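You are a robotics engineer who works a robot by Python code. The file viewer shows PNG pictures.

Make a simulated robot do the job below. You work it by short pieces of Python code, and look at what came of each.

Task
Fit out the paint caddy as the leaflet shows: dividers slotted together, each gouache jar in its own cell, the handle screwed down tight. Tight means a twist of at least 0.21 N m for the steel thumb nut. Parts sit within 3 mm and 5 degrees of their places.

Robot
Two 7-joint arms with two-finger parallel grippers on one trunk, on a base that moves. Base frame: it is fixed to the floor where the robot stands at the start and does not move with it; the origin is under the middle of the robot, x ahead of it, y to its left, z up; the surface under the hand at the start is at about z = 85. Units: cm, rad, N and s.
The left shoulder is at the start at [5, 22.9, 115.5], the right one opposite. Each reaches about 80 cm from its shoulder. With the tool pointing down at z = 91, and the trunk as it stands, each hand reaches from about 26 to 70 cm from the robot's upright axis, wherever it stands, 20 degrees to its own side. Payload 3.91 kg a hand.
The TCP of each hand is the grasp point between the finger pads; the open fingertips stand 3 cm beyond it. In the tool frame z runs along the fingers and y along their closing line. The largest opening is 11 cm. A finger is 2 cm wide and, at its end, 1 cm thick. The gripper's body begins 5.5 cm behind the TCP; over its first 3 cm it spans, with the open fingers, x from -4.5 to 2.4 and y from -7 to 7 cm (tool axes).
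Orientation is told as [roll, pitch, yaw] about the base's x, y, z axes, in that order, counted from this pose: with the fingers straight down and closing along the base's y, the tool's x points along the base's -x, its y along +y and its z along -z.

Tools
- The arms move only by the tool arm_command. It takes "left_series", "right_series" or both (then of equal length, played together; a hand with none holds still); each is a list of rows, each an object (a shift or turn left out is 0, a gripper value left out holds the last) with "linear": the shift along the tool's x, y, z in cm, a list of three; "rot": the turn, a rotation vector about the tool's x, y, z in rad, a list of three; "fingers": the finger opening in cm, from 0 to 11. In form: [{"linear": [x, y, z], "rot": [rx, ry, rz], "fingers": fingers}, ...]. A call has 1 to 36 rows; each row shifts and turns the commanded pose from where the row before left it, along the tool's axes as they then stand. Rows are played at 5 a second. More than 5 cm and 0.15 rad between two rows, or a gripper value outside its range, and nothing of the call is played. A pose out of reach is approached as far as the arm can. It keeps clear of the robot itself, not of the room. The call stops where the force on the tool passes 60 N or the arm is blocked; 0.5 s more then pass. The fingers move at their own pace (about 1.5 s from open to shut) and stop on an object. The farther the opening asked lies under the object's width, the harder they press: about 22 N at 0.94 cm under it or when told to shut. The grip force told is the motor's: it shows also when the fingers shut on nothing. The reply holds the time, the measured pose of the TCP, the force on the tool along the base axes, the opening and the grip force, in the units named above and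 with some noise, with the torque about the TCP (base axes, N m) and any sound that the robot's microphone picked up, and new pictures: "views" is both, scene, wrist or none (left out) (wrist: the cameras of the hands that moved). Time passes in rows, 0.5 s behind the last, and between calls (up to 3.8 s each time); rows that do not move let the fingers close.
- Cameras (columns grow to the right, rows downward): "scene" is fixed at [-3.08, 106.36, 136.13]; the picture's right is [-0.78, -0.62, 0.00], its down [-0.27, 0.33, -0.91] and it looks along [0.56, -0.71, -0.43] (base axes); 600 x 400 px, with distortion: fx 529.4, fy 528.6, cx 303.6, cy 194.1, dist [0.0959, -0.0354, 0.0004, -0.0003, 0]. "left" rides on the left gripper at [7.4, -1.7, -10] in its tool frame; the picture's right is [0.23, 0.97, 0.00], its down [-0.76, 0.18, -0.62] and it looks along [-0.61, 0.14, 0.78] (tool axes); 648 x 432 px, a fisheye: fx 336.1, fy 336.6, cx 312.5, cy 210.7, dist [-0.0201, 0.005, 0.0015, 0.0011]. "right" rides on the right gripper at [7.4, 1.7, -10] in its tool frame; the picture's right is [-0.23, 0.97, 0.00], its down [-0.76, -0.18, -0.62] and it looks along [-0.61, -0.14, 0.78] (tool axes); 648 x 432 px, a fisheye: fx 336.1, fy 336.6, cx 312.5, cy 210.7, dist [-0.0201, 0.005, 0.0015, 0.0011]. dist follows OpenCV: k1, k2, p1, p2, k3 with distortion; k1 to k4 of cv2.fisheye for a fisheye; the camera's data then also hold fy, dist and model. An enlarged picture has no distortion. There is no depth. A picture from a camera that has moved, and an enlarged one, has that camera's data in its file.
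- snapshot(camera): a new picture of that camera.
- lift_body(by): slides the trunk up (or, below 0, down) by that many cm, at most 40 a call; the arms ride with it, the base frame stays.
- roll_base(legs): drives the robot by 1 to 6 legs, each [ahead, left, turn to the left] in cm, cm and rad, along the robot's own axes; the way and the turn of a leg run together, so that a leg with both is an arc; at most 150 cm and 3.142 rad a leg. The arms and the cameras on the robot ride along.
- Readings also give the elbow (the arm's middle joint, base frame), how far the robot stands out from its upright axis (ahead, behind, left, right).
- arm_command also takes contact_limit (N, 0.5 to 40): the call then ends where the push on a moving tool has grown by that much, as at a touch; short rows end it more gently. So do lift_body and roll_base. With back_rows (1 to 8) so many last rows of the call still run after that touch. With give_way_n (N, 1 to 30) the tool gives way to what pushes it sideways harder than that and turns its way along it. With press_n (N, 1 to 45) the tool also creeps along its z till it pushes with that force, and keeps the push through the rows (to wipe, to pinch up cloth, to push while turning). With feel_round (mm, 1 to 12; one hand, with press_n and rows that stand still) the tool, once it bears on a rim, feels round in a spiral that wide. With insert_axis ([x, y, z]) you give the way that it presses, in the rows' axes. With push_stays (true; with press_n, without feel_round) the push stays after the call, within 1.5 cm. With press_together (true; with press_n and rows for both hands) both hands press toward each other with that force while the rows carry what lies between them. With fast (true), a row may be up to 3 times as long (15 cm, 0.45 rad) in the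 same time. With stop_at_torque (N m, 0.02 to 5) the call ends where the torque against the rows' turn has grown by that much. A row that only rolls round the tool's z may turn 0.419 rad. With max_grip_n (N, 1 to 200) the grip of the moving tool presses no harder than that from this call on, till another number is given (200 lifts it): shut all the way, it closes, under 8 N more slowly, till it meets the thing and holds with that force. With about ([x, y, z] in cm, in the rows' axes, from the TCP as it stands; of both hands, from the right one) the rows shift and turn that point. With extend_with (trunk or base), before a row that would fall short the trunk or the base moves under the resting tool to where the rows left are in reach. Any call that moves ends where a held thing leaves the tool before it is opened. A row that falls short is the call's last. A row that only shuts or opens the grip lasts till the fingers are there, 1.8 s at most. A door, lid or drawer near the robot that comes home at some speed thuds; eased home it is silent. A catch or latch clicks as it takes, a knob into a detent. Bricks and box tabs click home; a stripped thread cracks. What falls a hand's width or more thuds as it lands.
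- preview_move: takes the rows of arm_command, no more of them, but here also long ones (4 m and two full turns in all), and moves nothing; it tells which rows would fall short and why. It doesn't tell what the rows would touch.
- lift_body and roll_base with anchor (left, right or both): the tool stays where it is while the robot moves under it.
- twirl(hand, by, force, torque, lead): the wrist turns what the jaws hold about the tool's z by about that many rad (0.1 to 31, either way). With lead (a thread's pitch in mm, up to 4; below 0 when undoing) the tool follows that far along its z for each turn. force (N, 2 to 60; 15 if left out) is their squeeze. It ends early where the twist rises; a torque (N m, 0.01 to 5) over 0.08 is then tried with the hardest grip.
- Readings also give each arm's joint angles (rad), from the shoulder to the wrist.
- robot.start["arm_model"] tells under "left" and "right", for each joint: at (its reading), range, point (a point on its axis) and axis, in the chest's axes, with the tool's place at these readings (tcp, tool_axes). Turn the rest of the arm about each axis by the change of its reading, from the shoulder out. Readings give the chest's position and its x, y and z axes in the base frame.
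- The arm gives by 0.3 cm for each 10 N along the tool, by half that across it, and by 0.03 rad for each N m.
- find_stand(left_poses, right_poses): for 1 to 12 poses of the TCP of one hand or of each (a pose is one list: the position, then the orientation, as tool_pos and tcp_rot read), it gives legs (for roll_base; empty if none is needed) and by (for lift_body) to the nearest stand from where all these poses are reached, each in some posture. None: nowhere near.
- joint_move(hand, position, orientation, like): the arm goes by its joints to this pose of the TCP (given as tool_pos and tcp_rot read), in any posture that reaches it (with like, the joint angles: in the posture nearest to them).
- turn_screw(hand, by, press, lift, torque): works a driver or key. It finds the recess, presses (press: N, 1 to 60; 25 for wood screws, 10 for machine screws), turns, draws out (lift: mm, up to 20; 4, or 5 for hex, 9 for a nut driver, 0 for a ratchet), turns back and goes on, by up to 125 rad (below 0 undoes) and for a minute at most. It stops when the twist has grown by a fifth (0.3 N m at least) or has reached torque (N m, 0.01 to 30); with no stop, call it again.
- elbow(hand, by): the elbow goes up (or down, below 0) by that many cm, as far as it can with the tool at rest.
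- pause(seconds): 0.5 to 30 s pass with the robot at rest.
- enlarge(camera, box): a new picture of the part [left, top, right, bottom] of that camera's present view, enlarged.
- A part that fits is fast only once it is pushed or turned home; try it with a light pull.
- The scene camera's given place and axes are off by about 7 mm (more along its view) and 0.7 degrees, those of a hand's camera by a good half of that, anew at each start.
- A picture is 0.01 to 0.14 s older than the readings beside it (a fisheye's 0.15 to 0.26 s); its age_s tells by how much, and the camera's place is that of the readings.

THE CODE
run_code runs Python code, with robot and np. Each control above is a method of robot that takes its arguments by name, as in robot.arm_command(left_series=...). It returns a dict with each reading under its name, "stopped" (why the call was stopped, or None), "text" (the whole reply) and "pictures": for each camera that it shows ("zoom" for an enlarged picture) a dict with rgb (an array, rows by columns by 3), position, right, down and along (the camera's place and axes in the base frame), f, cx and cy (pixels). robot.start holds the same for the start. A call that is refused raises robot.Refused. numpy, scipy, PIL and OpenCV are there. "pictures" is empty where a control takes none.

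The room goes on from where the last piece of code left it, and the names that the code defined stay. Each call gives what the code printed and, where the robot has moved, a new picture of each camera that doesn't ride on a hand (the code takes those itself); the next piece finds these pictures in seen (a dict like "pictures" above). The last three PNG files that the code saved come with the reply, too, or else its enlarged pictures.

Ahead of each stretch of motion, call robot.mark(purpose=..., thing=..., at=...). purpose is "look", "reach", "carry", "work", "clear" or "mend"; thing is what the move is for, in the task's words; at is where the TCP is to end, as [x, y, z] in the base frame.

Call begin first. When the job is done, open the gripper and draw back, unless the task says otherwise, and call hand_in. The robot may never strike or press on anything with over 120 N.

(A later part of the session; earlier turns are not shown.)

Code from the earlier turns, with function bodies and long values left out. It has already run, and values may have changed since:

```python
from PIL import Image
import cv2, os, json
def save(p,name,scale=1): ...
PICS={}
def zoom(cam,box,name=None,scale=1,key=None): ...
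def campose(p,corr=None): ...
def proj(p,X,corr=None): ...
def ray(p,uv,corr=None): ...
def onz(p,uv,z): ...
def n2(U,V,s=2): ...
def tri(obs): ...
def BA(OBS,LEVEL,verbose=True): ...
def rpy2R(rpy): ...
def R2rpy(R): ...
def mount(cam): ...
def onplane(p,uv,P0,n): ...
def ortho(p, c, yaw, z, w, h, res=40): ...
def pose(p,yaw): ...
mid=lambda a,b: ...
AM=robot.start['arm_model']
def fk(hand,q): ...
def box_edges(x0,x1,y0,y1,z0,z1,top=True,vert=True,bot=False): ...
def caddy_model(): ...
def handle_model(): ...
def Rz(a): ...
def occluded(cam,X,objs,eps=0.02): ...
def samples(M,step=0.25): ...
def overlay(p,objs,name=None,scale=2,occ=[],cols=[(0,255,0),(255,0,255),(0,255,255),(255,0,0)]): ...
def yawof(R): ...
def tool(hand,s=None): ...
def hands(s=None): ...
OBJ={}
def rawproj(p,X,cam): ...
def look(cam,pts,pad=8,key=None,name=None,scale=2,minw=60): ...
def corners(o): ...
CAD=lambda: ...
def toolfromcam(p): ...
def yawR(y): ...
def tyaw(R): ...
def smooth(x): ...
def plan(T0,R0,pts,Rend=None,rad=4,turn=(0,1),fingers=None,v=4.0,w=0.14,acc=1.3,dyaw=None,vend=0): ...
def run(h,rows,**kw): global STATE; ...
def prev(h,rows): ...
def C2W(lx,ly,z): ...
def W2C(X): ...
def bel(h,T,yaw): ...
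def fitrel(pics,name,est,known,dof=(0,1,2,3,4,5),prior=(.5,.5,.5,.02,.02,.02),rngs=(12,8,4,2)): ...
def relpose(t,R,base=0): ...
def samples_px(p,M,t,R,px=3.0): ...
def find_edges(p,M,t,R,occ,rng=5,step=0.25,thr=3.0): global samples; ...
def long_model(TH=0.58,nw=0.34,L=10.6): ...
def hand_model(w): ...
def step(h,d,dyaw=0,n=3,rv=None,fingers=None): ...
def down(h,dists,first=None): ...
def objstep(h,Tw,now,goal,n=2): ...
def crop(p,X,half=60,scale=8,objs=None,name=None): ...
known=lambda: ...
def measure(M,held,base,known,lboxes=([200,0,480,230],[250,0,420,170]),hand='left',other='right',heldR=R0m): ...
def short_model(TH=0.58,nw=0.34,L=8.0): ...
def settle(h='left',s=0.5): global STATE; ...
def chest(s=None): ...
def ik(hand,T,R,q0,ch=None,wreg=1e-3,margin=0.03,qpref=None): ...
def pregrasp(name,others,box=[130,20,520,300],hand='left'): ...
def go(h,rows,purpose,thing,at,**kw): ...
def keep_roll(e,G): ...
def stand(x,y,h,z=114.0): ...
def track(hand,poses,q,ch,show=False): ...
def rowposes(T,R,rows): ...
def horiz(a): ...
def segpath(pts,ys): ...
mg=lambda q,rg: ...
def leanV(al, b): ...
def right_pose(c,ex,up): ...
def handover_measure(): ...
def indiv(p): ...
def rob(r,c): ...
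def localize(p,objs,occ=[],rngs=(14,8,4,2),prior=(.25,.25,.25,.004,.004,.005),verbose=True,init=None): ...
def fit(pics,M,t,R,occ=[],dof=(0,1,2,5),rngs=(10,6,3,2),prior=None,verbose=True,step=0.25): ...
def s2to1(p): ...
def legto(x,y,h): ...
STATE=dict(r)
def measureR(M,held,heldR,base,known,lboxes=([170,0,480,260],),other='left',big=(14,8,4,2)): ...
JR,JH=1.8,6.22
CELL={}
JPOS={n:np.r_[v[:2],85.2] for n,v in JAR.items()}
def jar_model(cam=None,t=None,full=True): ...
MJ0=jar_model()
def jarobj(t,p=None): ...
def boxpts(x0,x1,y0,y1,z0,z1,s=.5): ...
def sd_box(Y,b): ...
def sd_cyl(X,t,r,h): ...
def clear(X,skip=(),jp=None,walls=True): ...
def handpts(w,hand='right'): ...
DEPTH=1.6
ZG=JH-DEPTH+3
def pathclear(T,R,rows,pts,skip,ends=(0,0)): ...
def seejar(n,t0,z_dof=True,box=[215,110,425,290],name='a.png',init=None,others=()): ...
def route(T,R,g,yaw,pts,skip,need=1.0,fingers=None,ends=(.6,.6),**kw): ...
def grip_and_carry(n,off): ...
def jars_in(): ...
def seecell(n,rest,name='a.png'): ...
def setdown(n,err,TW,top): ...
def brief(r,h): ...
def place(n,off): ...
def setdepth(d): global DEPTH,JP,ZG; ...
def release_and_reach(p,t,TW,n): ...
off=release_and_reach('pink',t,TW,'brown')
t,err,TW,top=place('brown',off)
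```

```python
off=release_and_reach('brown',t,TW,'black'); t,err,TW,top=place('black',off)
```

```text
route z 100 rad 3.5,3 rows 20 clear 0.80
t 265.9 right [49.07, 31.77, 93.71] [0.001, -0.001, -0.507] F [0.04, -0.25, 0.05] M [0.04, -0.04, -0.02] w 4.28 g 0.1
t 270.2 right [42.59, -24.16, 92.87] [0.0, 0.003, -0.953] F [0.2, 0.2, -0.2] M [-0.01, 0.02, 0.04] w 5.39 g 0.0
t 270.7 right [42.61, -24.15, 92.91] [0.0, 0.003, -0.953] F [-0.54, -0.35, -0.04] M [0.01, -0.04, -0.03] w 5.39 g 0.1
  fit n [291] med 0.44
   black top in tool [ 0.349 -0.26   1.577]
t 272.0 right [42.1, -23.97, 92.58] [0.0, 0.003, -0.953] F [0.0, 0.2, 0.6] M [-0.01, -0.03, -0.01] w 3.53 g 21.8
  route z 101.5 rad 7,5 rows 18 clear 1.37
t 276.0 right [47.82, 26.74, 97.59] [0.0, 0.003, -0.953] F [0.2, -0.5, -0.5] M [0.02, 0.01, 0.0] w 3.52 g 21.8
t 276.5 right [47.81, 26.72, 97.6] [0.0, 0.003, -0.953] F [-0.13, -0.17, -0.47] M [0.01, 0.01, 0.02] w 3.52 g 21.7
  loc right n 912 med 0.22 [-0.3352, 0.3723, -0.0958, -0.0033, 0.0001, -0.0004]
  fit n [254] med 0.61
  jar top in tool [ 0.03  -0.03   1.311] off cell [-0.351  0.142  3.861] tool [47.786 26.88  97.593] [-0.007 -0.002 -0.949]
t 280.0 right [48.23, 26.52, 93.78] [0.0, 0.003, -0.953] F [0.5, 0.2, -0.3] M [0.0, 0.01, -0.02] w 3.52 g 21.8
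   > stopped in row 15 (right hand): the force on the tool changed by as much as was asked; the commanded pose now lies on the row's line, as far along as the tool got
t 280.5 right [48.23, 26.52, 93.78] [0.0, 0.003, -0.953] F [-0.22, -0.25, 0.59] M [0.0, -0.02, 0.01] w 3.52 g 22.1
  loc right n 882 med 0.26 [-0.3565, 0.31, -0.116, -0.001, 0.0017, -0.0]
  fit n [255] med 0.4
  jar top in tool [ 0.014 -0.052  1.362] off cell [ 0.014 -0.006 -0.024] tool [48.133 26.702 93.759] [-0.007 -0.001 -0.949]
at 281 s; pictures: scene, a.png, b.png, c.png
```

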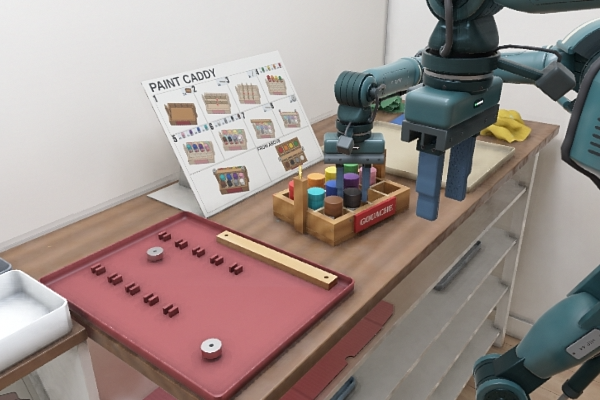

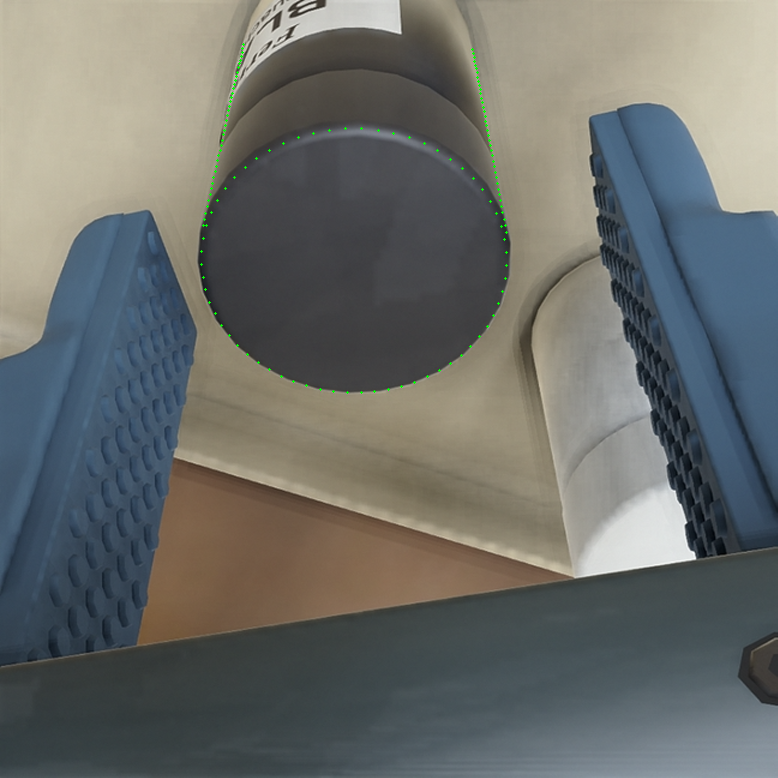

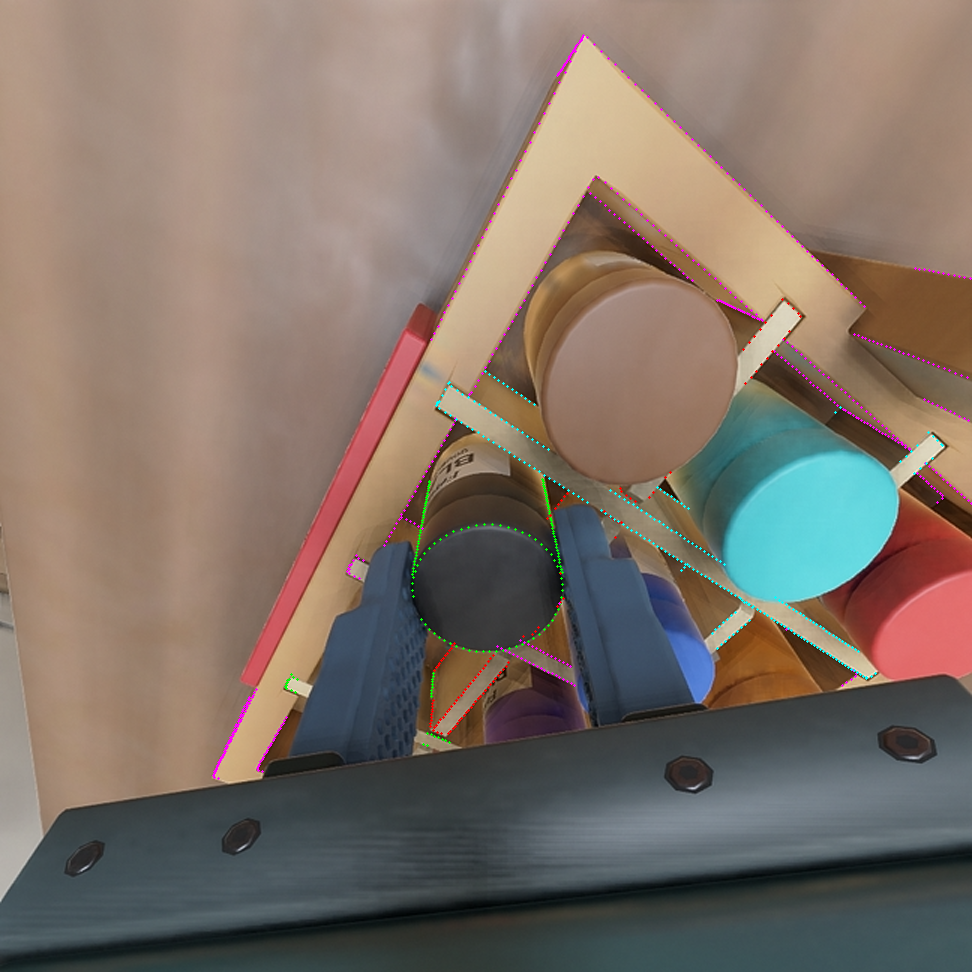

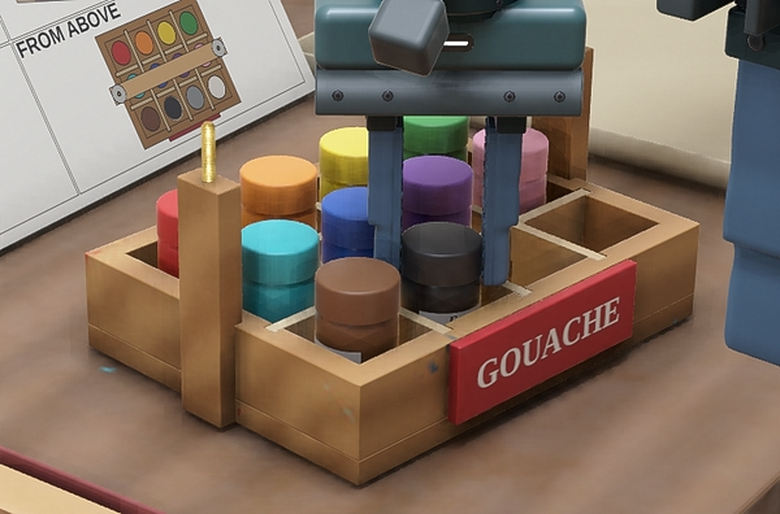

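```python
off=release_and_reach('black',t,TW,'grey'); t,err,TW,top=place('grey',off)
```

```text
route z 103 rad 9,7 rows 18 clear 1.11
t 281.1 right [48.24, 26.52, 93.78] [0.0, 0.003, -0.953] F [-0.36, 0.27, 0.36] M [-0.01, 0.0, -0.02] w 4.3 g 0.0
t 285.1 right [44.47, -17.33, 93.03] [-0.002, -0.007, -0.951] F [0.8, 0.3, 0.6] M [0.0, -0.01, -0.03] w 5.43 g 0.0
t 285.6 right [44.51, -17.32, 93.04] [-0.002, -0.006, -0.953] F [0.15, 0.34, -0.29] M [-0.04, 0.02, 0.0] w 5.43 g 0.0
  fit n [303] med 0.54
   grey top in tool [ 0.161 -0.036  1.552]
t 286.5 right [44.38, -17.31, 93.05] [-0.002, -0.007, -0.952] F [-0.9, -1.1, 0.5] M [-0.03, 0.02, 0.02] w 3.51 g 21.9
  route z 101.5 rad 9,7 rows 15 clear 1.33
t 289.9 right [47.22, 21.61, 98.26] [-0.004, 0.001, -0.953] F [-0.3, 0.2, -0.9] M [-0.03, 0.0, 0.0] w 3.51 g 22.0
t 290.4 right [47.2, 21.6, 98.28] [-0.006, 0.001, -0.953] F [0.02, 0.34, -0.64] M [0.01, 0.03, -0.01] w 3.51 g 22.3
  loc right n 1029 med 0.3 [-0.3423, 0.0878, 0.0071, 0.001, -0.0005, -0.0002]
  fit n [292] med 0.41
  jar top in tool [ 0.116 -0.012  1.472] off cell [-0.26   0.125  4.378] tool [47.1   21.631 98.272] [-0.007  0.    -0.949]
t 293.3 right [47.47, 21.32, 93.98] [-0.004, 0.001, -0.953] F [0.9, 0.2, 0.4] M [-0.02, -0.04, -0.04] w 3.51 g 22.7
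   > stopped in row 12 (right hand): the force on the tool changed by as much as was asked; the commanded pose now lies on the row's line, as far along as the tool got
t 293.8 right [47.47, 21.32, 93.98] [-0.004, 0.001, -0.953] F [-0.1, 0.47, 0.4] M [-0.04, -0.02, -0.01] w 3.51 g 21.6
  loc right n 955 med 0.36 [-0.2958, 0.0721, -0.1667, -0.0006, -0.0011, -0.0008]
  fit n [278] med 0.34
  jar top in tool [ 0.116 -0.013  1.466] off cell [0.025 0.058 0.138] tool [47.369 21.526 94.025] [-0.007 -0.004 -0.949]
at 294 s; pictures: scene, a.png, b.png, c.png
```

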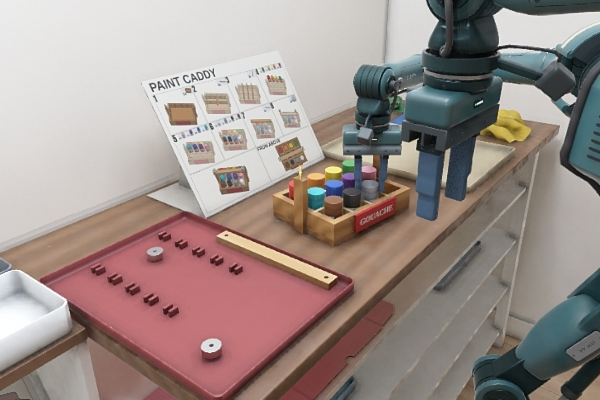

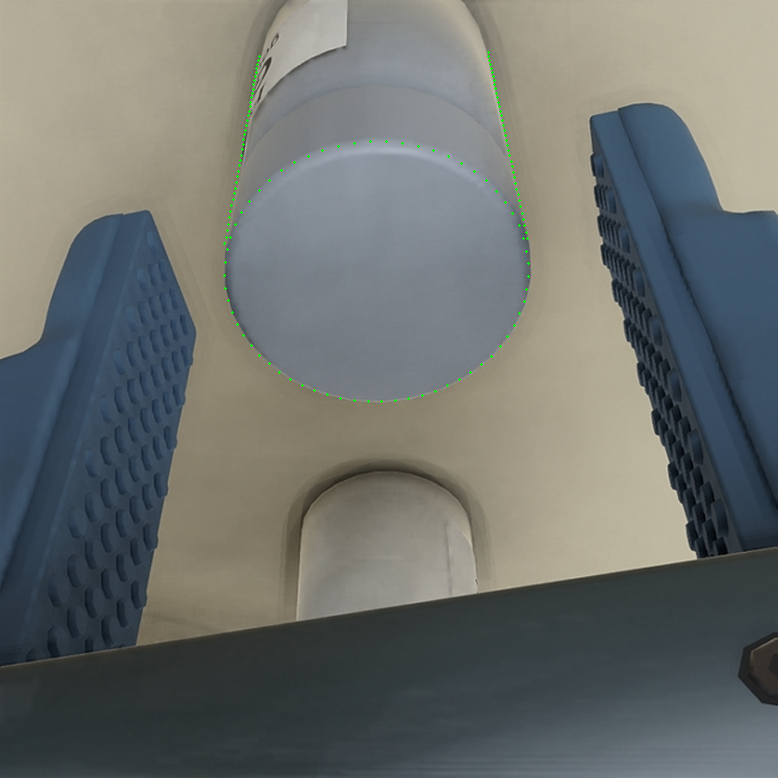

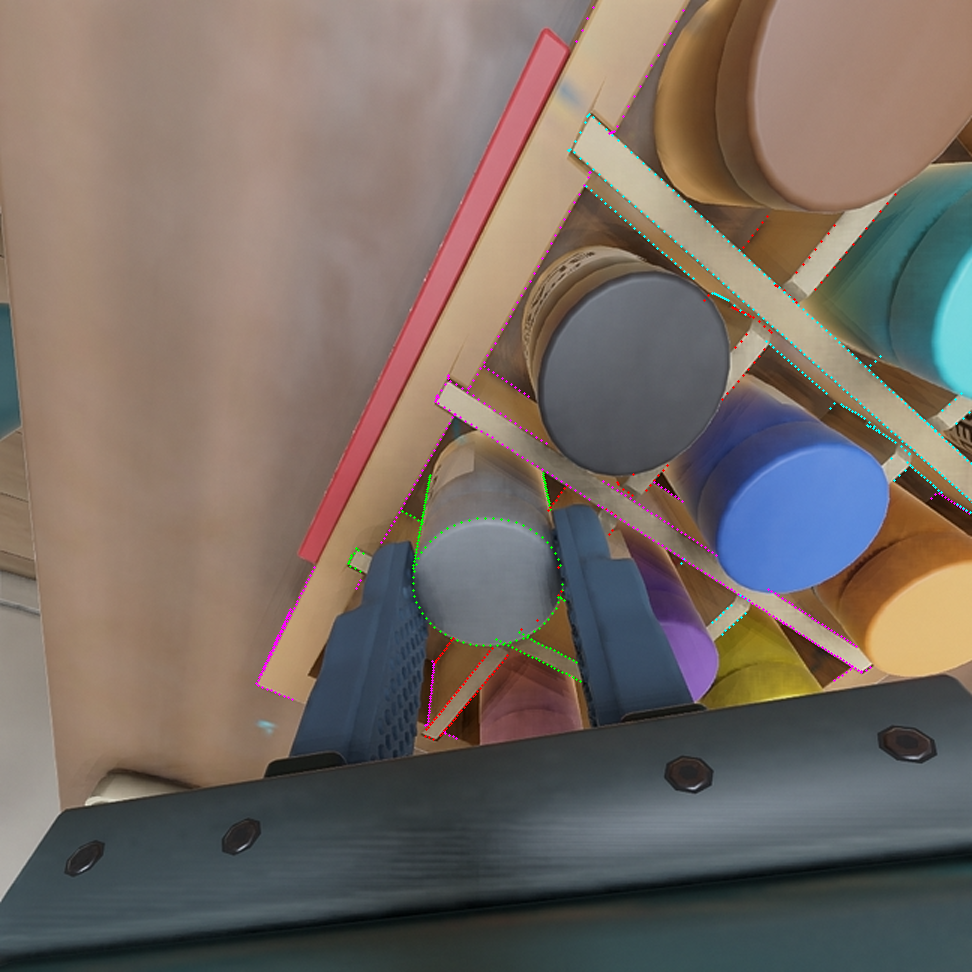

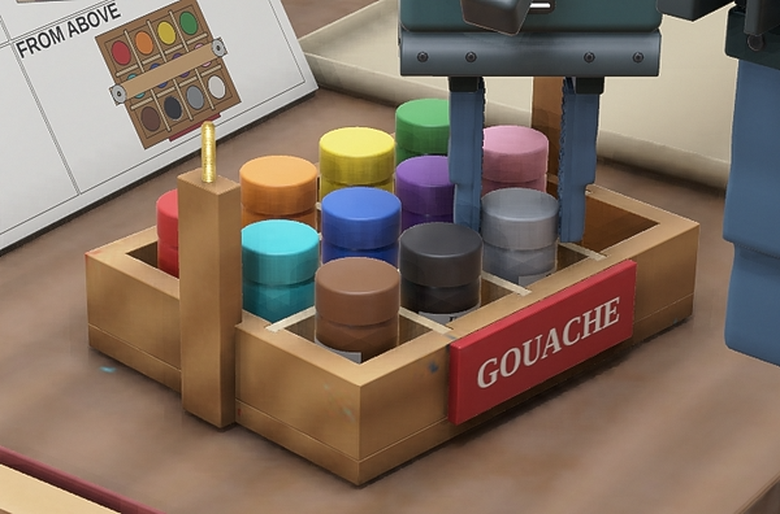

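```python
off=release_and_reach('grey',t,TW,'white'); t,err,TW,top=place('white',off)
```

```text
route z 103 rad 9,7 rows 18 clear 0.99
t 294.4 right [47.46, 21.3, 93.98] [0.001, 0.001, -0.953] F [0.24, 0.43, -0.1] M [0.03, 0.01, 0.04] w 4.33 g 0.0
t 298.6 right [48.7, -26.44, 92.63] [0.003, 0.001, -0.953] F [0.2, 0.6, 0.0] M [-0.04, -0.02, -0.01] w 5.4 g 0.0
t 299.1 right [48.7, -26.44, 92.64] [0.003, 0.001, -0.953] F [0.24, -0.28, -0.28] M [-0.03, 0.0, 0.01] w 5.4 g 0.1
  fit n [282] med 0.37
   white top in tool [ 0.094 -0.092  1.182]
t 300.2 right [48.4, -26.5, 92.96] [0.002, 0.001, -0.95] F [0.3, -0.7, -0.3] M [0.02, -0.02, 0.01] w 3.52 g 22.2
  route z 101.5 rad 9,7 rows 16 clear 1.01
t 303.8 right [46.49, 16.21, 98.07] [0.002, 0.0, -0.954] F [0.5, -0.9, -0.9] M [-0.03, 0.0, 0.0] w 3.52 g 22.0
t 304.3 right [46.49, 16.18, 98.08] [0.002, 0.0, -0.954] F [0.32, -0.13, -0.89] M [0.03, 0.0, -0.02] w 3.52 g 22.6
  loc right n 1028 med 0.28 [-0.2747, 0.2405, -0.0795, -0.0021, 0.001, -0.0023]
  fit n [240] med 0.32
  jar top in tool [0.143 0.001 1.306] off cell [-0.039  0.056  4.445] tool [46.494 16.365 98.173] [-0.004 -0.004 -0.95 ]
t 307.1 right [46.44, 15.96, 93.96] [0.002, 0.0, -0.954] F [-0.3, -0.1, 0.0] M [-0.02, 0.01, 0.02] w 3.52 g 22.0
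   > stopped in row 12 (right hand): the force on the tool changed by as much as was asked; the commanded pose now lies on the row's line, as far along as the tool got
t 307.6 right [46.44, 15.95, 93.96] [0.002, 0.0, -0.954] F [0.35, 0.0, -0.24] M [-0.01, 0.0, 0.0] w 3.52 g 21.8
  loc right n 843 med 0.2 [-0.1997, 0.0788, 0.0074, 0.0004, 0.0006, -0.0007]
  fit n [251] med 0.35
  jar top in tool [0.136 0.002 1.317] off cell [-0.058 -0.172  0.252] tool [46.434 16.143 93.99 ] [-0.002 -0.002 -0.949]
at 308 s; pictures: scene, a.png, b.png, c.png
```

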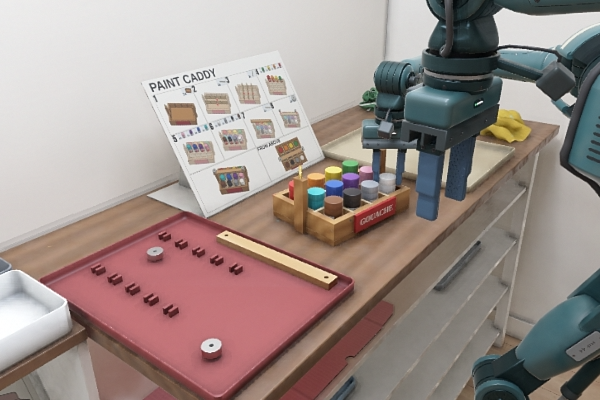

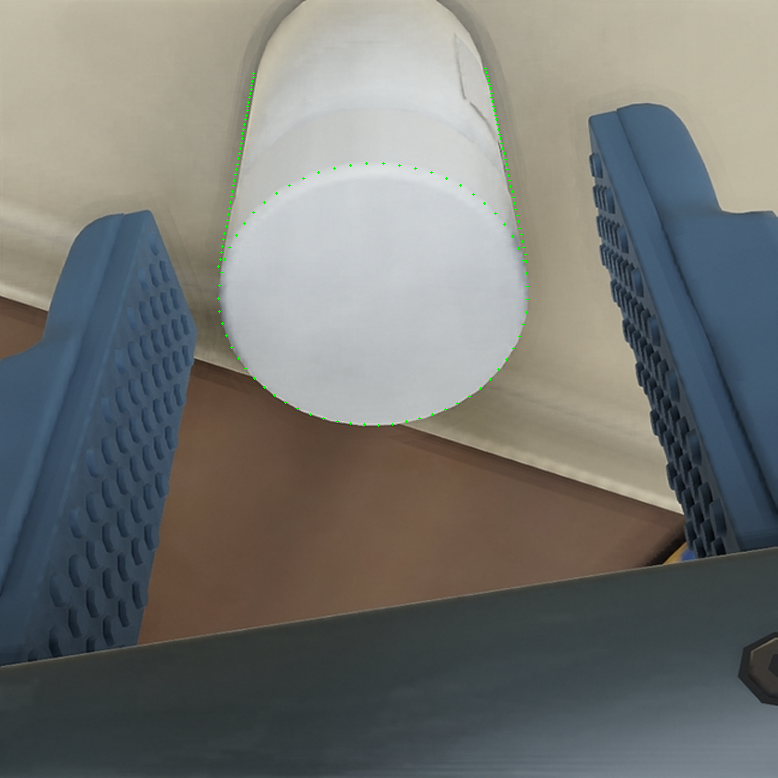

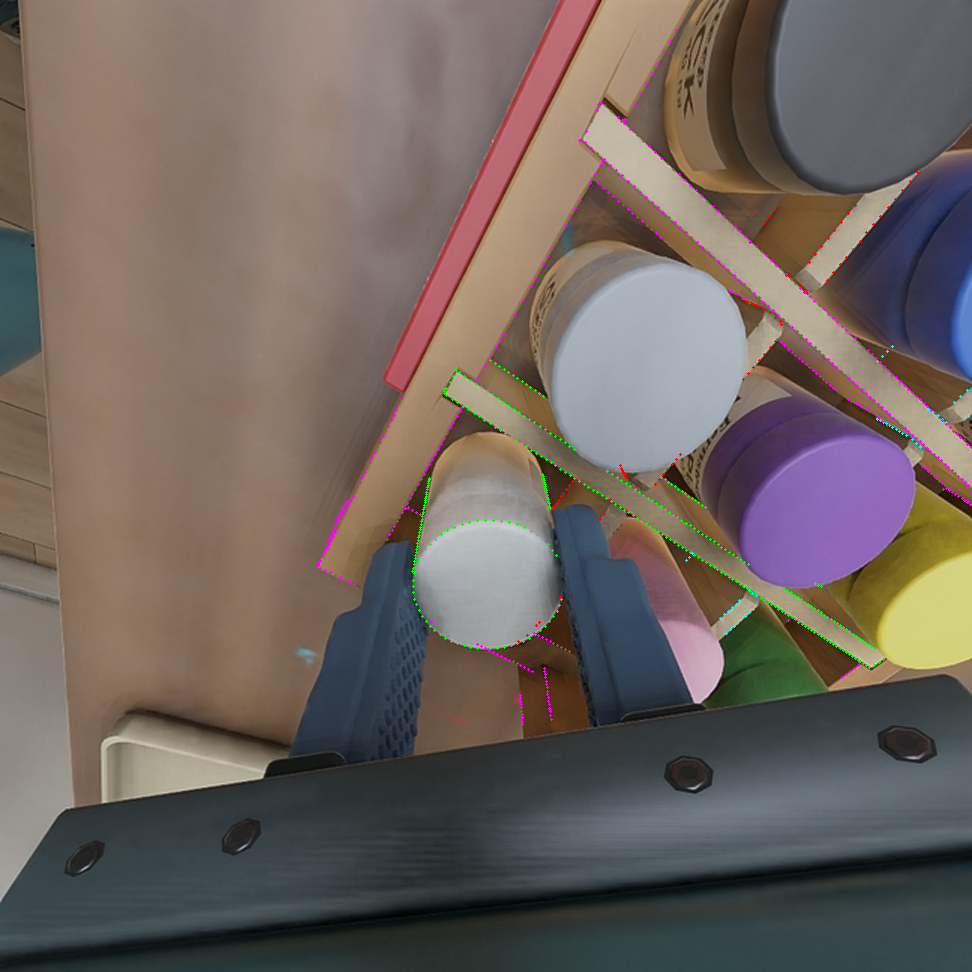

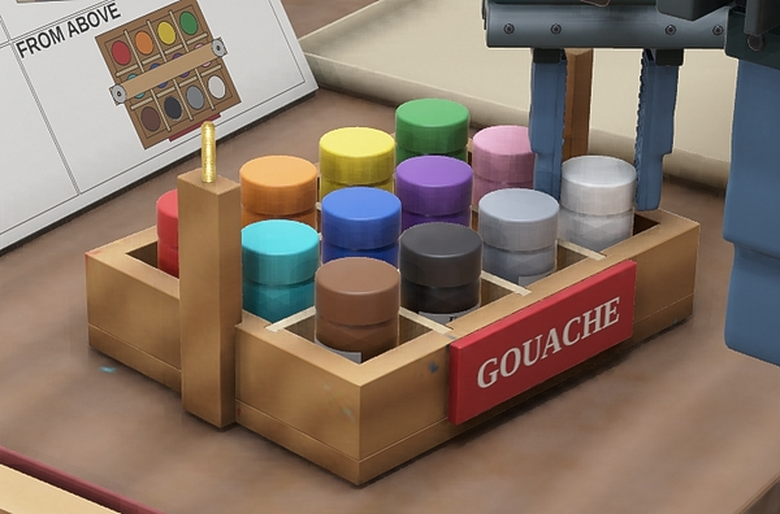

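```python
JPOS['white']=np.r_[t[:2],86.2]
def checkjars(cams=('scene',),extra=[],name='a.png'):
    J=lambda skip=None:[jarobj(JPOS[k]) for k in JPOS if k!=skip]
    ps=[]
    for cam in cams:
        s=look(cam,corners(CAD()),pad=4); localize(s,known(),occ=J()+extra,rngs=(8,5,3,2)); ps.append(s)
    out={}
    for n in CELL:
        M=dict(E=MJ0['E'][:32],B=MJ0['B'])
        t1,_=fit(ps,M,JPOS[n],np.eye(3),occ=J(n)+known()+extra,dof=(0,1),rngs=(5,3,2),prior=(.5,.5,.1,1,1,1),verbose=False)
        out[n]=t1; print(n.ljust(7),'now',(W2C(t1)[:2]-CELL[n]).round(2),' when placed',(W2C(JPOS[n])[:2]-CELL[n]).round(2))
    overlay(ps[-1],[(dict(E=MJ0['E'][:32],B=MJ0['B']),out[n],np.eye(3)) for n in out],name,1.5,occ=known()+extra,cols=[(0,255,0)])
    return out
o=checkjars()
```

```text
loc scene n 667 med 0.31 [0.0541, -0.0824, 0.0968, 0.0011, 0.0006, -0.0001]
red     now [-0.09  0.04]  when placed [-0.03 -0.08]
orange  now [-0.16  0.05]  when placed [-0.01 -0.07]
yellow  now [-0.27  0.16]  when placed [-0.12  0.01]
green   now [-0.23 -0.  ]  when placed [-0.07 -0.08]
teal    now [-0.2  -0.08]  when placed [-0.05 -0.04]
blue    now [-0.2  -0.03]  when placed [-0.12 -0.03]
purple  now [-0.01  0.07]  when placed [0.08 0.03]
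pink    now [ 0.01 -0.07]  when placed [ 0.01 -0.07]
brown   now [-0.09  0.13]  when placed [0.07 0.01]
black   now [-0.14  0.15]  when placed [ 0.01 -0.01]
grey    now [-0.06  0.17]  when placed [0.02 0.06]
white   now [-0.14 -0.14]  when placed [-0.06 -0.17]
at 308 s; pictures: a.png
```

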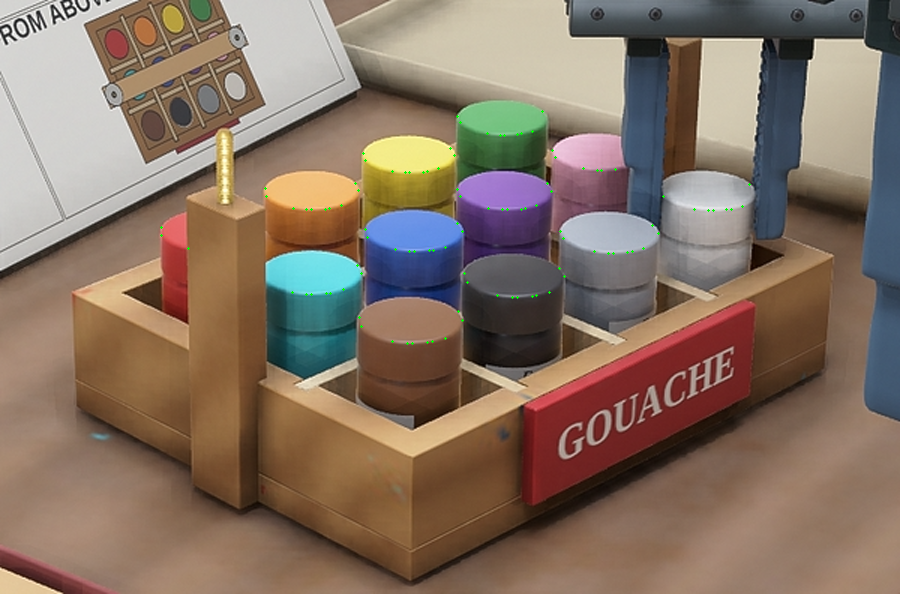

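```python
print(list(PICS.keys()))
z1=look('scene',corners(OBJ['H']),pad=14,name='a.png',scale=1.3)
z2=look('scene',[[38,46,86],[46,44,86]],pad=10,name='b.png',scale=1.3)
s=robot.snapshot(camera='left')['pictures']['left']; Image.fromarray(s['rgb']).resize((1296,864)).save('c.png')
```

```text
['R0c', 'L0c', 'L0t', 'St', 'Sc', 'Sj', 'R0j', 'R0f1', 'R0f2', 'L0f1', 'L0f2', 'Sb', 'Sl', 'R0w', 'L0w', 'Sd', 'Sp', 'Sn', 'St2', 'St3', 'L1c', 'R1c', 'L1t', 'L2', 'Dflat']
at 308 s; pictures: a.png, b.png, c.png
```

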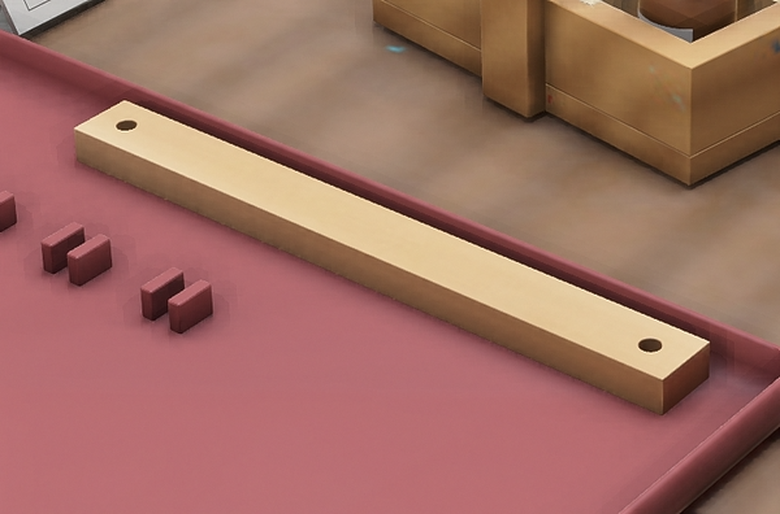

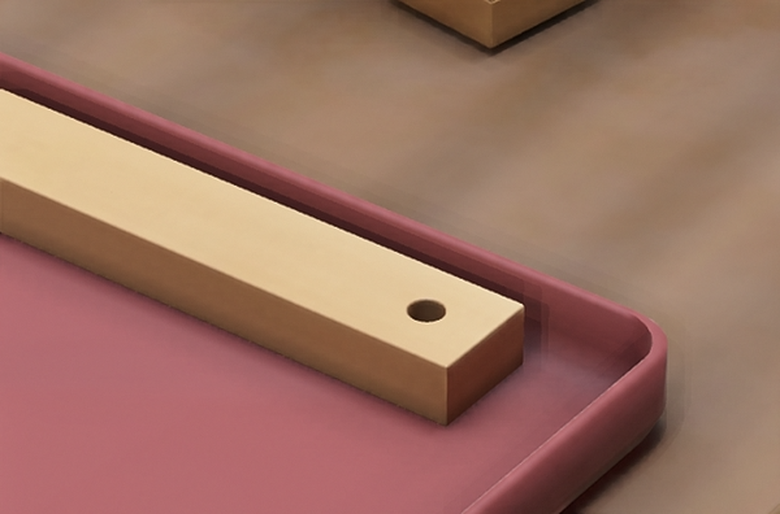

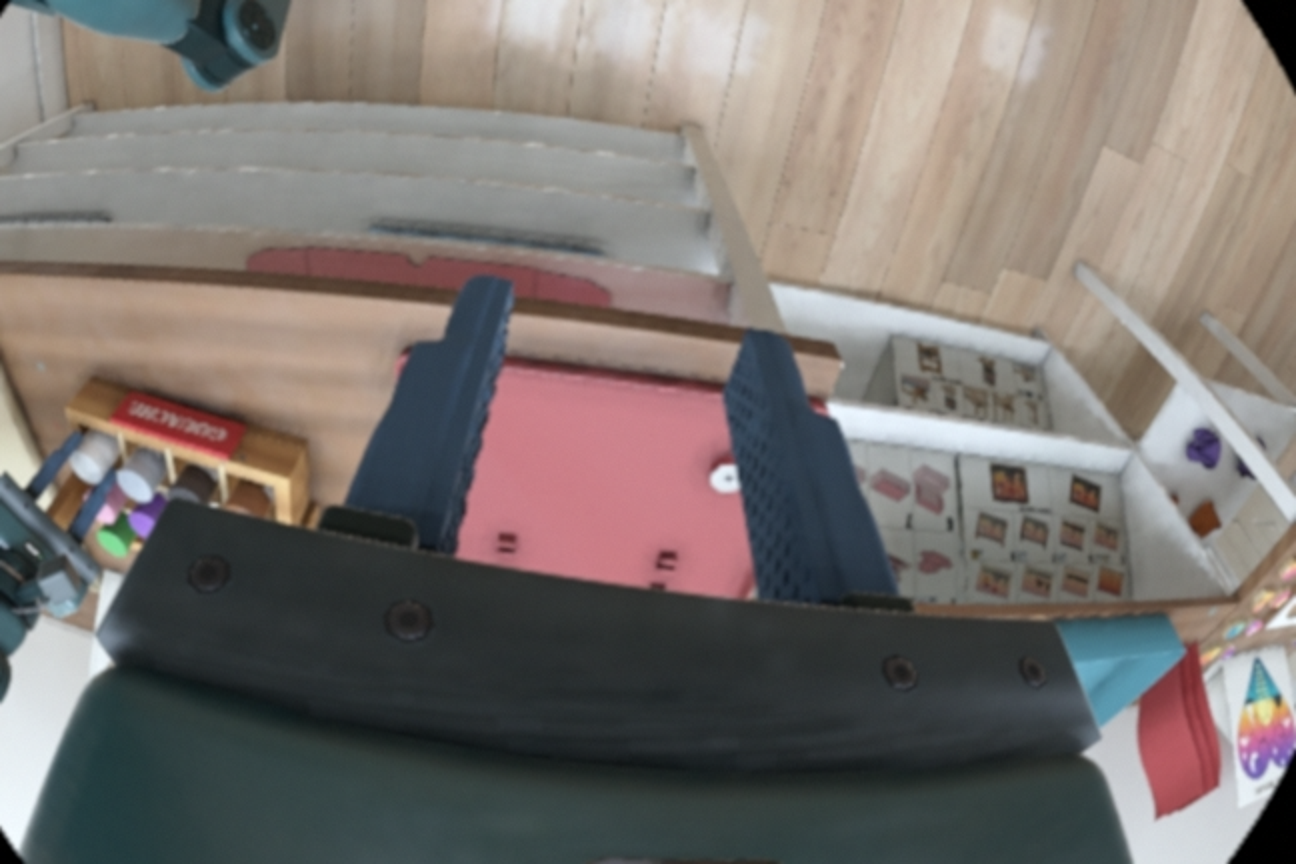

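```python
for k,p in PICS.items():
    q=proj(p,np.array([[51.4,45,86.5],[39,45,86.5],[64,45,86.5]])); H_,W_=p['rgb'].shape[:2]; c,Rc=campose(p)
    if (np.array([51.4,45,86.5])-c)@Rc[:,2]>0 and ((q>0)&(q<[W_,H_])).all(1).any(): print(k,c.round(1),q.round().tolist(),p['f'])
```

```text
R0c [ 34.5   1.7 128.4] [[498.0, 327.0], [614.0, 92.0], [421.0, 483.0]] 497.9
L0t [ 28.7  38.6 127.9] [[77.0, 345.0], [122.0, 185.0], [45.0, 462.0]] 594.9
St [ -2.9 106.2 136.5] [[415.0, 102.0], [529.0, 149.0], [316.0, 60.0]] 1061.6
Sb [ -2.9 106.2 136.5] [[66.0, 161.0], [157.0, 199.0], [-13.0, 128.0]] 846.5
R0w [ 34.5   1.7 128.4] [[513.0, 237.0], [548.0, 166.0], [490.0, 285.0]] 151.1
L0w [ 28.7  38.6 127.9] [[20.0, 591.0], [42.0, 511.0], [3.0, 649.0]] 296.2
Sn [ -2.9 106.2 136.5] [[862.0, 216.0], [1202.0, 358.0], [564.0, 91.0]] 3181.0
St3 [ -2.9 106.2 136.5] [[305.0, 76.0], [473.0, 146.0], [159.0, 15.0]] 1567.0
R1c [ 30.7   7.9 128.4] [[463.0, 274.0], [473.0, 37.0], [456.0, 428.0]] 331.0
L1t [ 44.1  42.9 127.9] [[94.0, 265.0], [19.0, -89.0], [145.0, 504.0]] 766.6
L2 [53.  49.4 99.9] [[127.0, -76.0], [293.0, -4733.0], [110.0, 394.0]] 421.7
Dflat [ -2.9 106.2 136.5] [[463.0, 16.0], [609.0, 78.0], [335.0, -37.0]] 1368.2
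at 308 s; pictures: none, as the robot has not moved
```

```python
def mark_lines(p,lines,box,name,sc=4):
    im=cv2.resize(p['rgb'][box[1]:box[3],box[0]:box[2]],None,fx=sc,fy=sc,interpolation=cv2.INTER_CUBIC)
    for (a,b,col) in lines:
        X=np.linspace(a,b,40)
        for u,v in (proj(p,X)-box[:2]+.5)*sc-.5: cv2.circle(im,(int(round(u)),int(round(v))),1,col,-1)
    Image.fromarray(im).save(name)
L=[([38.4,45.42,86.57],[64.4,45.6,86.57],(0,255,0)),([38.4,44.5,86.7],[64.4,44.5,86.7],(0,255,255))]
mark_lines(PICS['L1t'],L,[0,100,250,400],'a.png',3)
mark_lines(PICS['L2'],L,[0,0,400,450],'b.png',2)
mark_lines(PICS['R0c'],L,[420,60,648,432],'c.png',3)
```

```text
at 308 s; pictures: a.png, b.png, c.png
```

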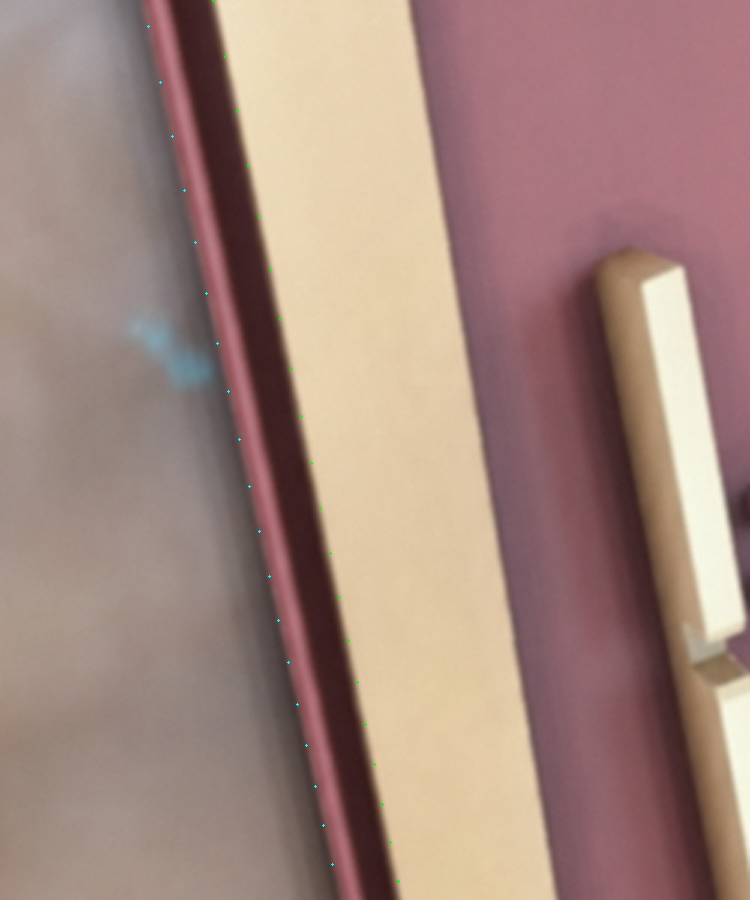

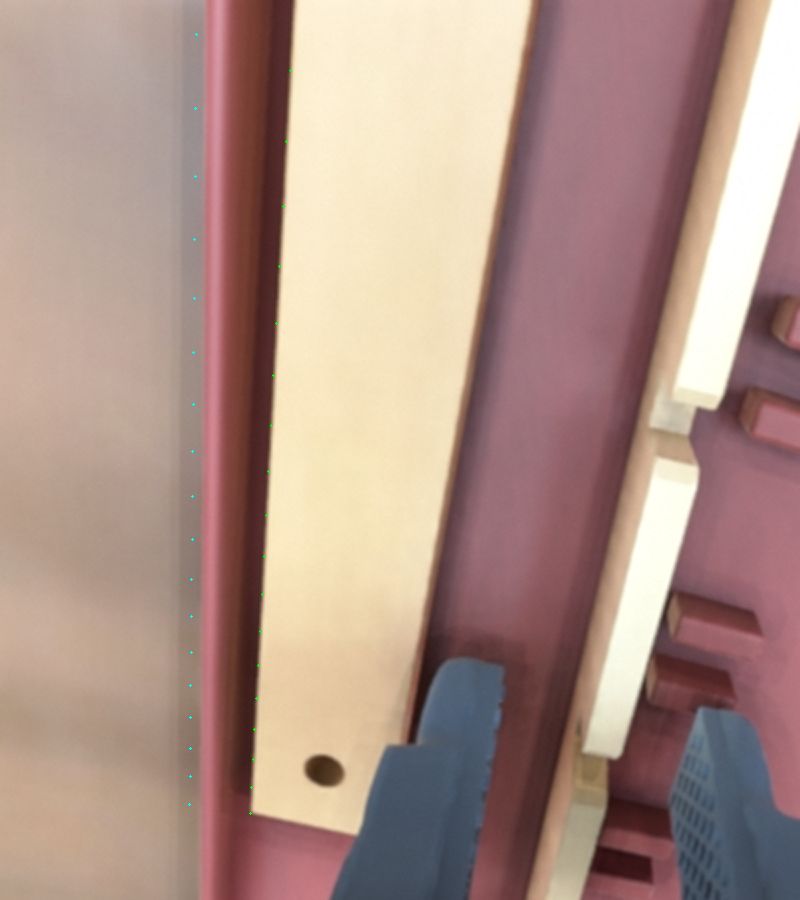

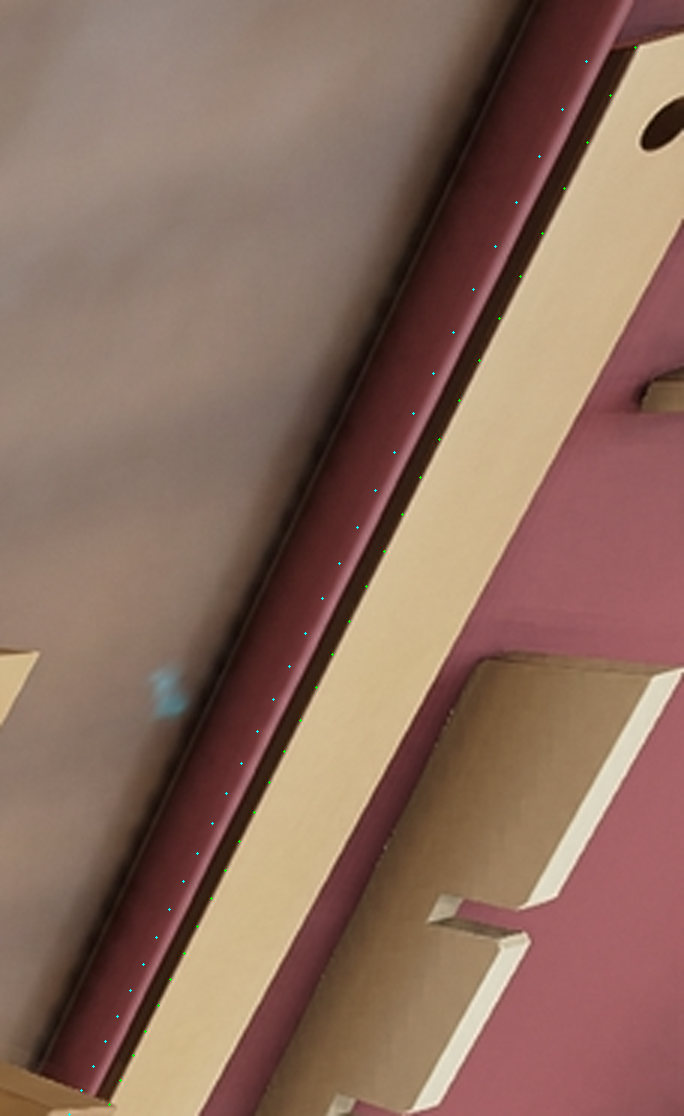

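```python
print(np.array(AM['left']['range']).round(2).tolist())
SL,SR=C2W(0,11.6,101),C2W(0,-11.6,101); print(SL,SR)
NB,NF=np.array([68.8,58.72,88.7]),np.array([42.61,69.52,88.7])
rgL=np.array(AM['left']['range'])
def seq(ways,n=6):
    out=[]
    for (a,ya),(b,yb) in zip(ways[:-1],ways[1:]):
        for s in np.arange(1,n+1)/n: out.append((np.array(a)*(1-s)+np.array(b)*s,yawR(ya*(1-s)+yb*s)))
    return out
q0=np.array(STATE['left_joint angles']); c0,A0=chest(); Tl=A0@(tool('left')[0]-c0); yl=tyaw(tool('left')[1])-0.538; print('left in robot frame',Tl,yl)
def trial(x,y,h,yH=-1.727,yn=-0.4):
    ch=stand(x,y,h,113.6); T0=ch[0]+ch[1].T@Tl
    up=lambda p,z:np.r_[p[:2],z]; Hc=np.array([51.4,48,88.7]); Cc=C2W(0,0,99.6)
    ways=[(T0,yl+h),(up(Hc,97),0),(Hc,0),(up(Hc,100),0),(up(Cc,104),yH),(Cc,yH),(up(Cc,105),yH),(up(NB,100),yn),(NB,yn),(up(NB,100),yn),(up(SL,105),yn),(SL,yn),(up(SL,105),yn),(up(NF,98),yn),(NF,yn),(up(NF,98),yn),(up(SL,106),yn),(up(SR,106),yn),(SR,yn)]
    q=q0.copy(); res=[]
    for k in range(len(ways)-1):
        w,qs,el=track('left',seq(ways[k:k+2],3),q,ch); q=qs[-1]; res.append((w,np.minimum(qs-rgL[:,0],rgL[:,1]-qs).min(),q))
    return res
import time; t0=time.time()
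for (y,h) in ((24,-.52),(18,-.52),(18,-.3),(12,-.3),(12,0),(18,0),(12,-.52)):
    r_=trial(0,y,h); print(y,h,'err',[round(float(a),1) for a,_,_ in r_],'\n     margin',[round(float(b),2) for _,b,_ in r_],round(time.time()-t0))
```

```text
[[-1.15, 2.97], [-0.4, 2.57], [-2.57, 2.57], [0.03, 2.51], [-2.86, 2.86], [-2.01, 2.01], [-3.0, 3.0]]
[ 54.604  34.763 101.   ] [ 50.983  11.847 101.   ]
left in robot frame [38.058 29.974  0.31 ] -0.599
24 -0.52 err [0.0, 0.0, 0.0, 0.0, 0.0, 0.0, 0.0, 0.0, 0.0, 0.0, 0.0, 0.0, 0.0, 0.0, 0.0, 0.0, 1.7, 2.0] 
     margin [0.37, 0.51, 0.51, 0.1, 0.11, 0.11, 0.35, 0.08, 0.21, 0.38, 0.39, 0.38, 0.19, 0.24, 0.2, 0.14, 0.03, 0.03] 7
18 -0.52 err [0.0, 0.0, 0.0, 0.0, 0.0, 0.0, 0.0, 0.0, 0.0, 0.0, 0.0, 0.0, 0.0, 0.0, 0.0, 0.0, 0.0, 0.0] 
     margin [0.41, 0.47, 0.44, 0.23, 0.24, 0.25, 0.35, 0.03, 0.17, 0.35, 0.37, 0.42, 0.22, 0.27, 0.24, 0.27, 0.03, 0.03] 14
18 -0.3 err [0.0, 0.0, 0.0, 0.0, 0.0, 0.0, 1.0, 3.7, 2.4, 0.0, 0.0, 0.0, 0.0, 0.0, 0.0, 0.0, 5.6, 5.8] 
     margin [0.32, 0.46, 0.48, 0.03, 0.03, 0.03, 0.03, 0.03, 0.03, 0.03, 0.05, 0.08, 0.37, 0.46, 0.46, 0.03, 0.03, 0.03] 20
12 -0.3 err [0.0, 0.0, 0.0, 0.0, 0.0, 0.0, 2.6, 5.0, 3.9, 0.0, 0.0, 0.0, 0.0, 0.0, 0.0, 0.0, 0.8, 1.1] 
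     margin [0.37, 0.61, 0.61, 0.14, 0.14, 0.14, 0.03, 0.03, 0.03, 0.03, 0.06, 0.12, 0.35, 0.51, 0.51, 0.14, 0.03, 0.03] 26
12 0 err [0.0, 0.0, 0.0, 5.4, 5.8, 5.6, 8.8, 11.4, 10.2, 4.1, 0.3, 0.2, 0.0, 0.0, 0.0, 0.1, 12.5, 12.7] 
     margin [0.11, 0.1, 0.14, 0.03, 0.03, 0.03, 0.03, 0.03, 0.03, 0.03, 0.03, 0.03, 0.09, 0.04, 0.14, 0.03, 0.03, 0.03] 30
18 0 err [0.0, 0.0, 0.0, 9.4, 9.8, 9.6, 8.3, 10.9, 9.7, 4.6, 3.4, 3.3, 0.0, 0.0, 0.0, 3.1, 17.0, 17.3] 
     margin [0.03, 0.03, 0.05, 0.03, 0.03, 0.03, 0.03, 0.03, 0.03, 0.03, 0.03, 0.03, 0.06, 0.07, 0.17, 0.03, 0.03, 0.03] 34
12 -0.52 err [0.0, 0.0, 0.0, 0.0, 0.0, 0.0, 0.0, 1.5, 0.6, 0.0, 0.0, 0.0, 0.0, 0.0, 0.0, 0.0, 0.0, 0.0] 
     margin [0.38, 0.45, 0.4, 0.36, 0.37, 0.39, 0.03, 0.03, 0.03, 0.03, 0.08, 0.17, 0.22, 0.33, 0.29, 0.28, 0.03, 0.03] 41
at 308 s; pictures: none, as the robot has not moved
```

```python
for (y,h) in ((18,-.6),(18,-.7),(21,-.7),(21,-.8),(15,-.7),(24,-.8)):
    r_=trial(0,y,h); print(y,h,'err',[round(float(a),1) for a,_,_ in r_],'\n     margin',[round(float(b),2) for _,b,_ in r_]); print('     NB',r_[8][2].round(2),'NF',r_[13][2].round(2),'SR',r_[-1][2].round(2))
print(robot.start['stands out'])
P=lambda T,y:[float(v) for v in T]+[0,0,y]
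print(robot.find_stand(left_poses=[P([51.4,48,88.7],0),P(C2W(0,0,99.6),-1.727),P(NB,-.4),P(NF,-.4),P(SL,-.4),P(SR,-.4),P(SR+[0,0,5],-.4)])['text'])
```

```text
18 -0.6 err [0.0, 0.0, 0.0, 0.0, 0.0, 0.0, 0.0, 0.0, 0.0, 0.0, 0.0, 0.0, 0.0, 0.0, 0.0, 0.0, 0.0, 0.0] 
     margin [0.33, 0.38, 0.33, 0.31, 0.32, 0.34, 0.53, 0.22, 0.41, 0.41, 0.44, 0.5, 0.15, 0.19, 0.15, 0.21, 0.03, 0.03]
     NB [-0.52  1.88  0.14  0.82  2.04 -1.48 -0.47] NF [ 0.99  2.29 -1.71  1.66  1.95 -0.98 -0.57] SR [-0.71  2.53  0.57  1.8   2.21 -1.11  0.88]
18 -0.7 err [0.0, 0.0, 0.0, 0.0, 0.0, 0.0, 0.0, 0.0, 0.0, 0.0, 0.0, 0.0, 0.0, 0.0, 0.0, 0.0, 0.0, 0.0] 
     margin [0.22, 0.28, 0.21, 0.34, 0.44, 0.47, 0.46, 0.61, 0.47, 0.45, 0.47, 0.51, 0.04, 0.07, 0.04, 0.1, 0.08, 0.09]
     NB [ 0.15  1.78 -0.38  0.87  1.87 -1.54 -0.46] NF [ 1.21  2.43 -1.81  1.63  1.84 -1.1  -0.59] SR [-0.56  2.46  0.4   1.9   2.22 -1.07  0.89]
21 -0.7 err [0.0, 0.0, 0.0, 0.0, 0.0, 0.0, 0.0, 0.0, 0.0, 0.0, 0.0, 0.0, 0.0, 0.0, 0.0, 0.0, 0.0, 0.0] 
     margin [0.24, 0.3, 0.23, 0.35, 0.36, 0.39, 0.47, 0.64, 0.49, 0.48, 0.51, 0.53, 0.03, 0.04, 0.03, 0.1, 0.03, 0.06]
     NB [ 0.16  1.8  -0.39  0.98  1.88 -1.51 -0.36] NF [ 1.42  2.48 -1.77  1.75  1.64 -1.26 -0.46] SR [ 1.37  0.91 -1.1   1.82  1.53 -1.9   1.17]
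21 -0.8 err [0.0, 0.0, 0.0, 0.0, 0.0, 0.0, 0.0, 0.0, 0.0, 0.0, 0.0, 0.0, 2.0, 3.9, 3.2, 0.0, 0.0, 0.0] 
     margin [0.14, 0.2, 0.11, 0.25, 0.45, 0.46, 0.4, 0.66, 0.57, 0.38, 0.4, 0.43, 0.03, 0.03, 0.03, 0.03, 0.09, 0.15]
     NB [ 0.49  1.92 -0.89  1.01  2.03 -1.43 -0.42] NF [ 2.19  2.54 -1.55  1.54  1.03 -1.98 -0.7 ] SR [ 1.49  1.11 -1.26  1.92  1.62 -1.8   1.21]
15 -0.7 err [0.0, 0.0, 0.0, 0.0, 0.0, 0.0, 0.0, 0.0, 0.0, 0.0, 0.0, 0.0, 0.0, 0.0, 0.0, 0.0, 0.0, 0.0] 
     margin [0.21, 0.27, 0.19, 0.3, 0.46, 0.48, 0.46, 0.57, 0.43, 0.39, 0.41, 0.45, 0.07, 0.1, 0.07, 0.11, 0.2, 0.21]
     NB [ 0.07  1.73 -0.25  0.72  1.81 -1.58 -0.57] NF [ 1.27  2.41 -1.82  1.51  1.85 -1.14 -0.69] SR [-0.5   2.35  0.37  1.96  2.14 -1.11  0.9 ]
24 -0.8 err [0.0, 0.0, 0.0, 0.0, 0.0, 0.0, 0.0, 0.0, 0.0, 0.0, 0.0, 0.0, 2.4, 3.8, 1.8, 0.0, 0.0, 0.0] 
     margin [0.16, 0.21, 0.14, 0.3, 0.4, 0.44, 0.41, 0.63, 0.6, 0.4, 0.43, 0.47, 0.03, 0.03, 0.03, 0.03, 0.03, 0.06]
     NB [ 0.43  1.94 -0.84  1.11  2.05 -1.4  -0.33] NF [ 1.03  2.54 -1.87  1.82  1.93 -0.9  -0.51] SR [ 1.36  0.98 -1.09  1.84  1.54 -1.89  1.23]
[46.1, 29.5, 56.1, 32.7]
legs: [[15.0, 15.0, 0.0], [0.0, 0.0, -1.047]]
by: 0.0
at 308 s; pictures: scene
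```

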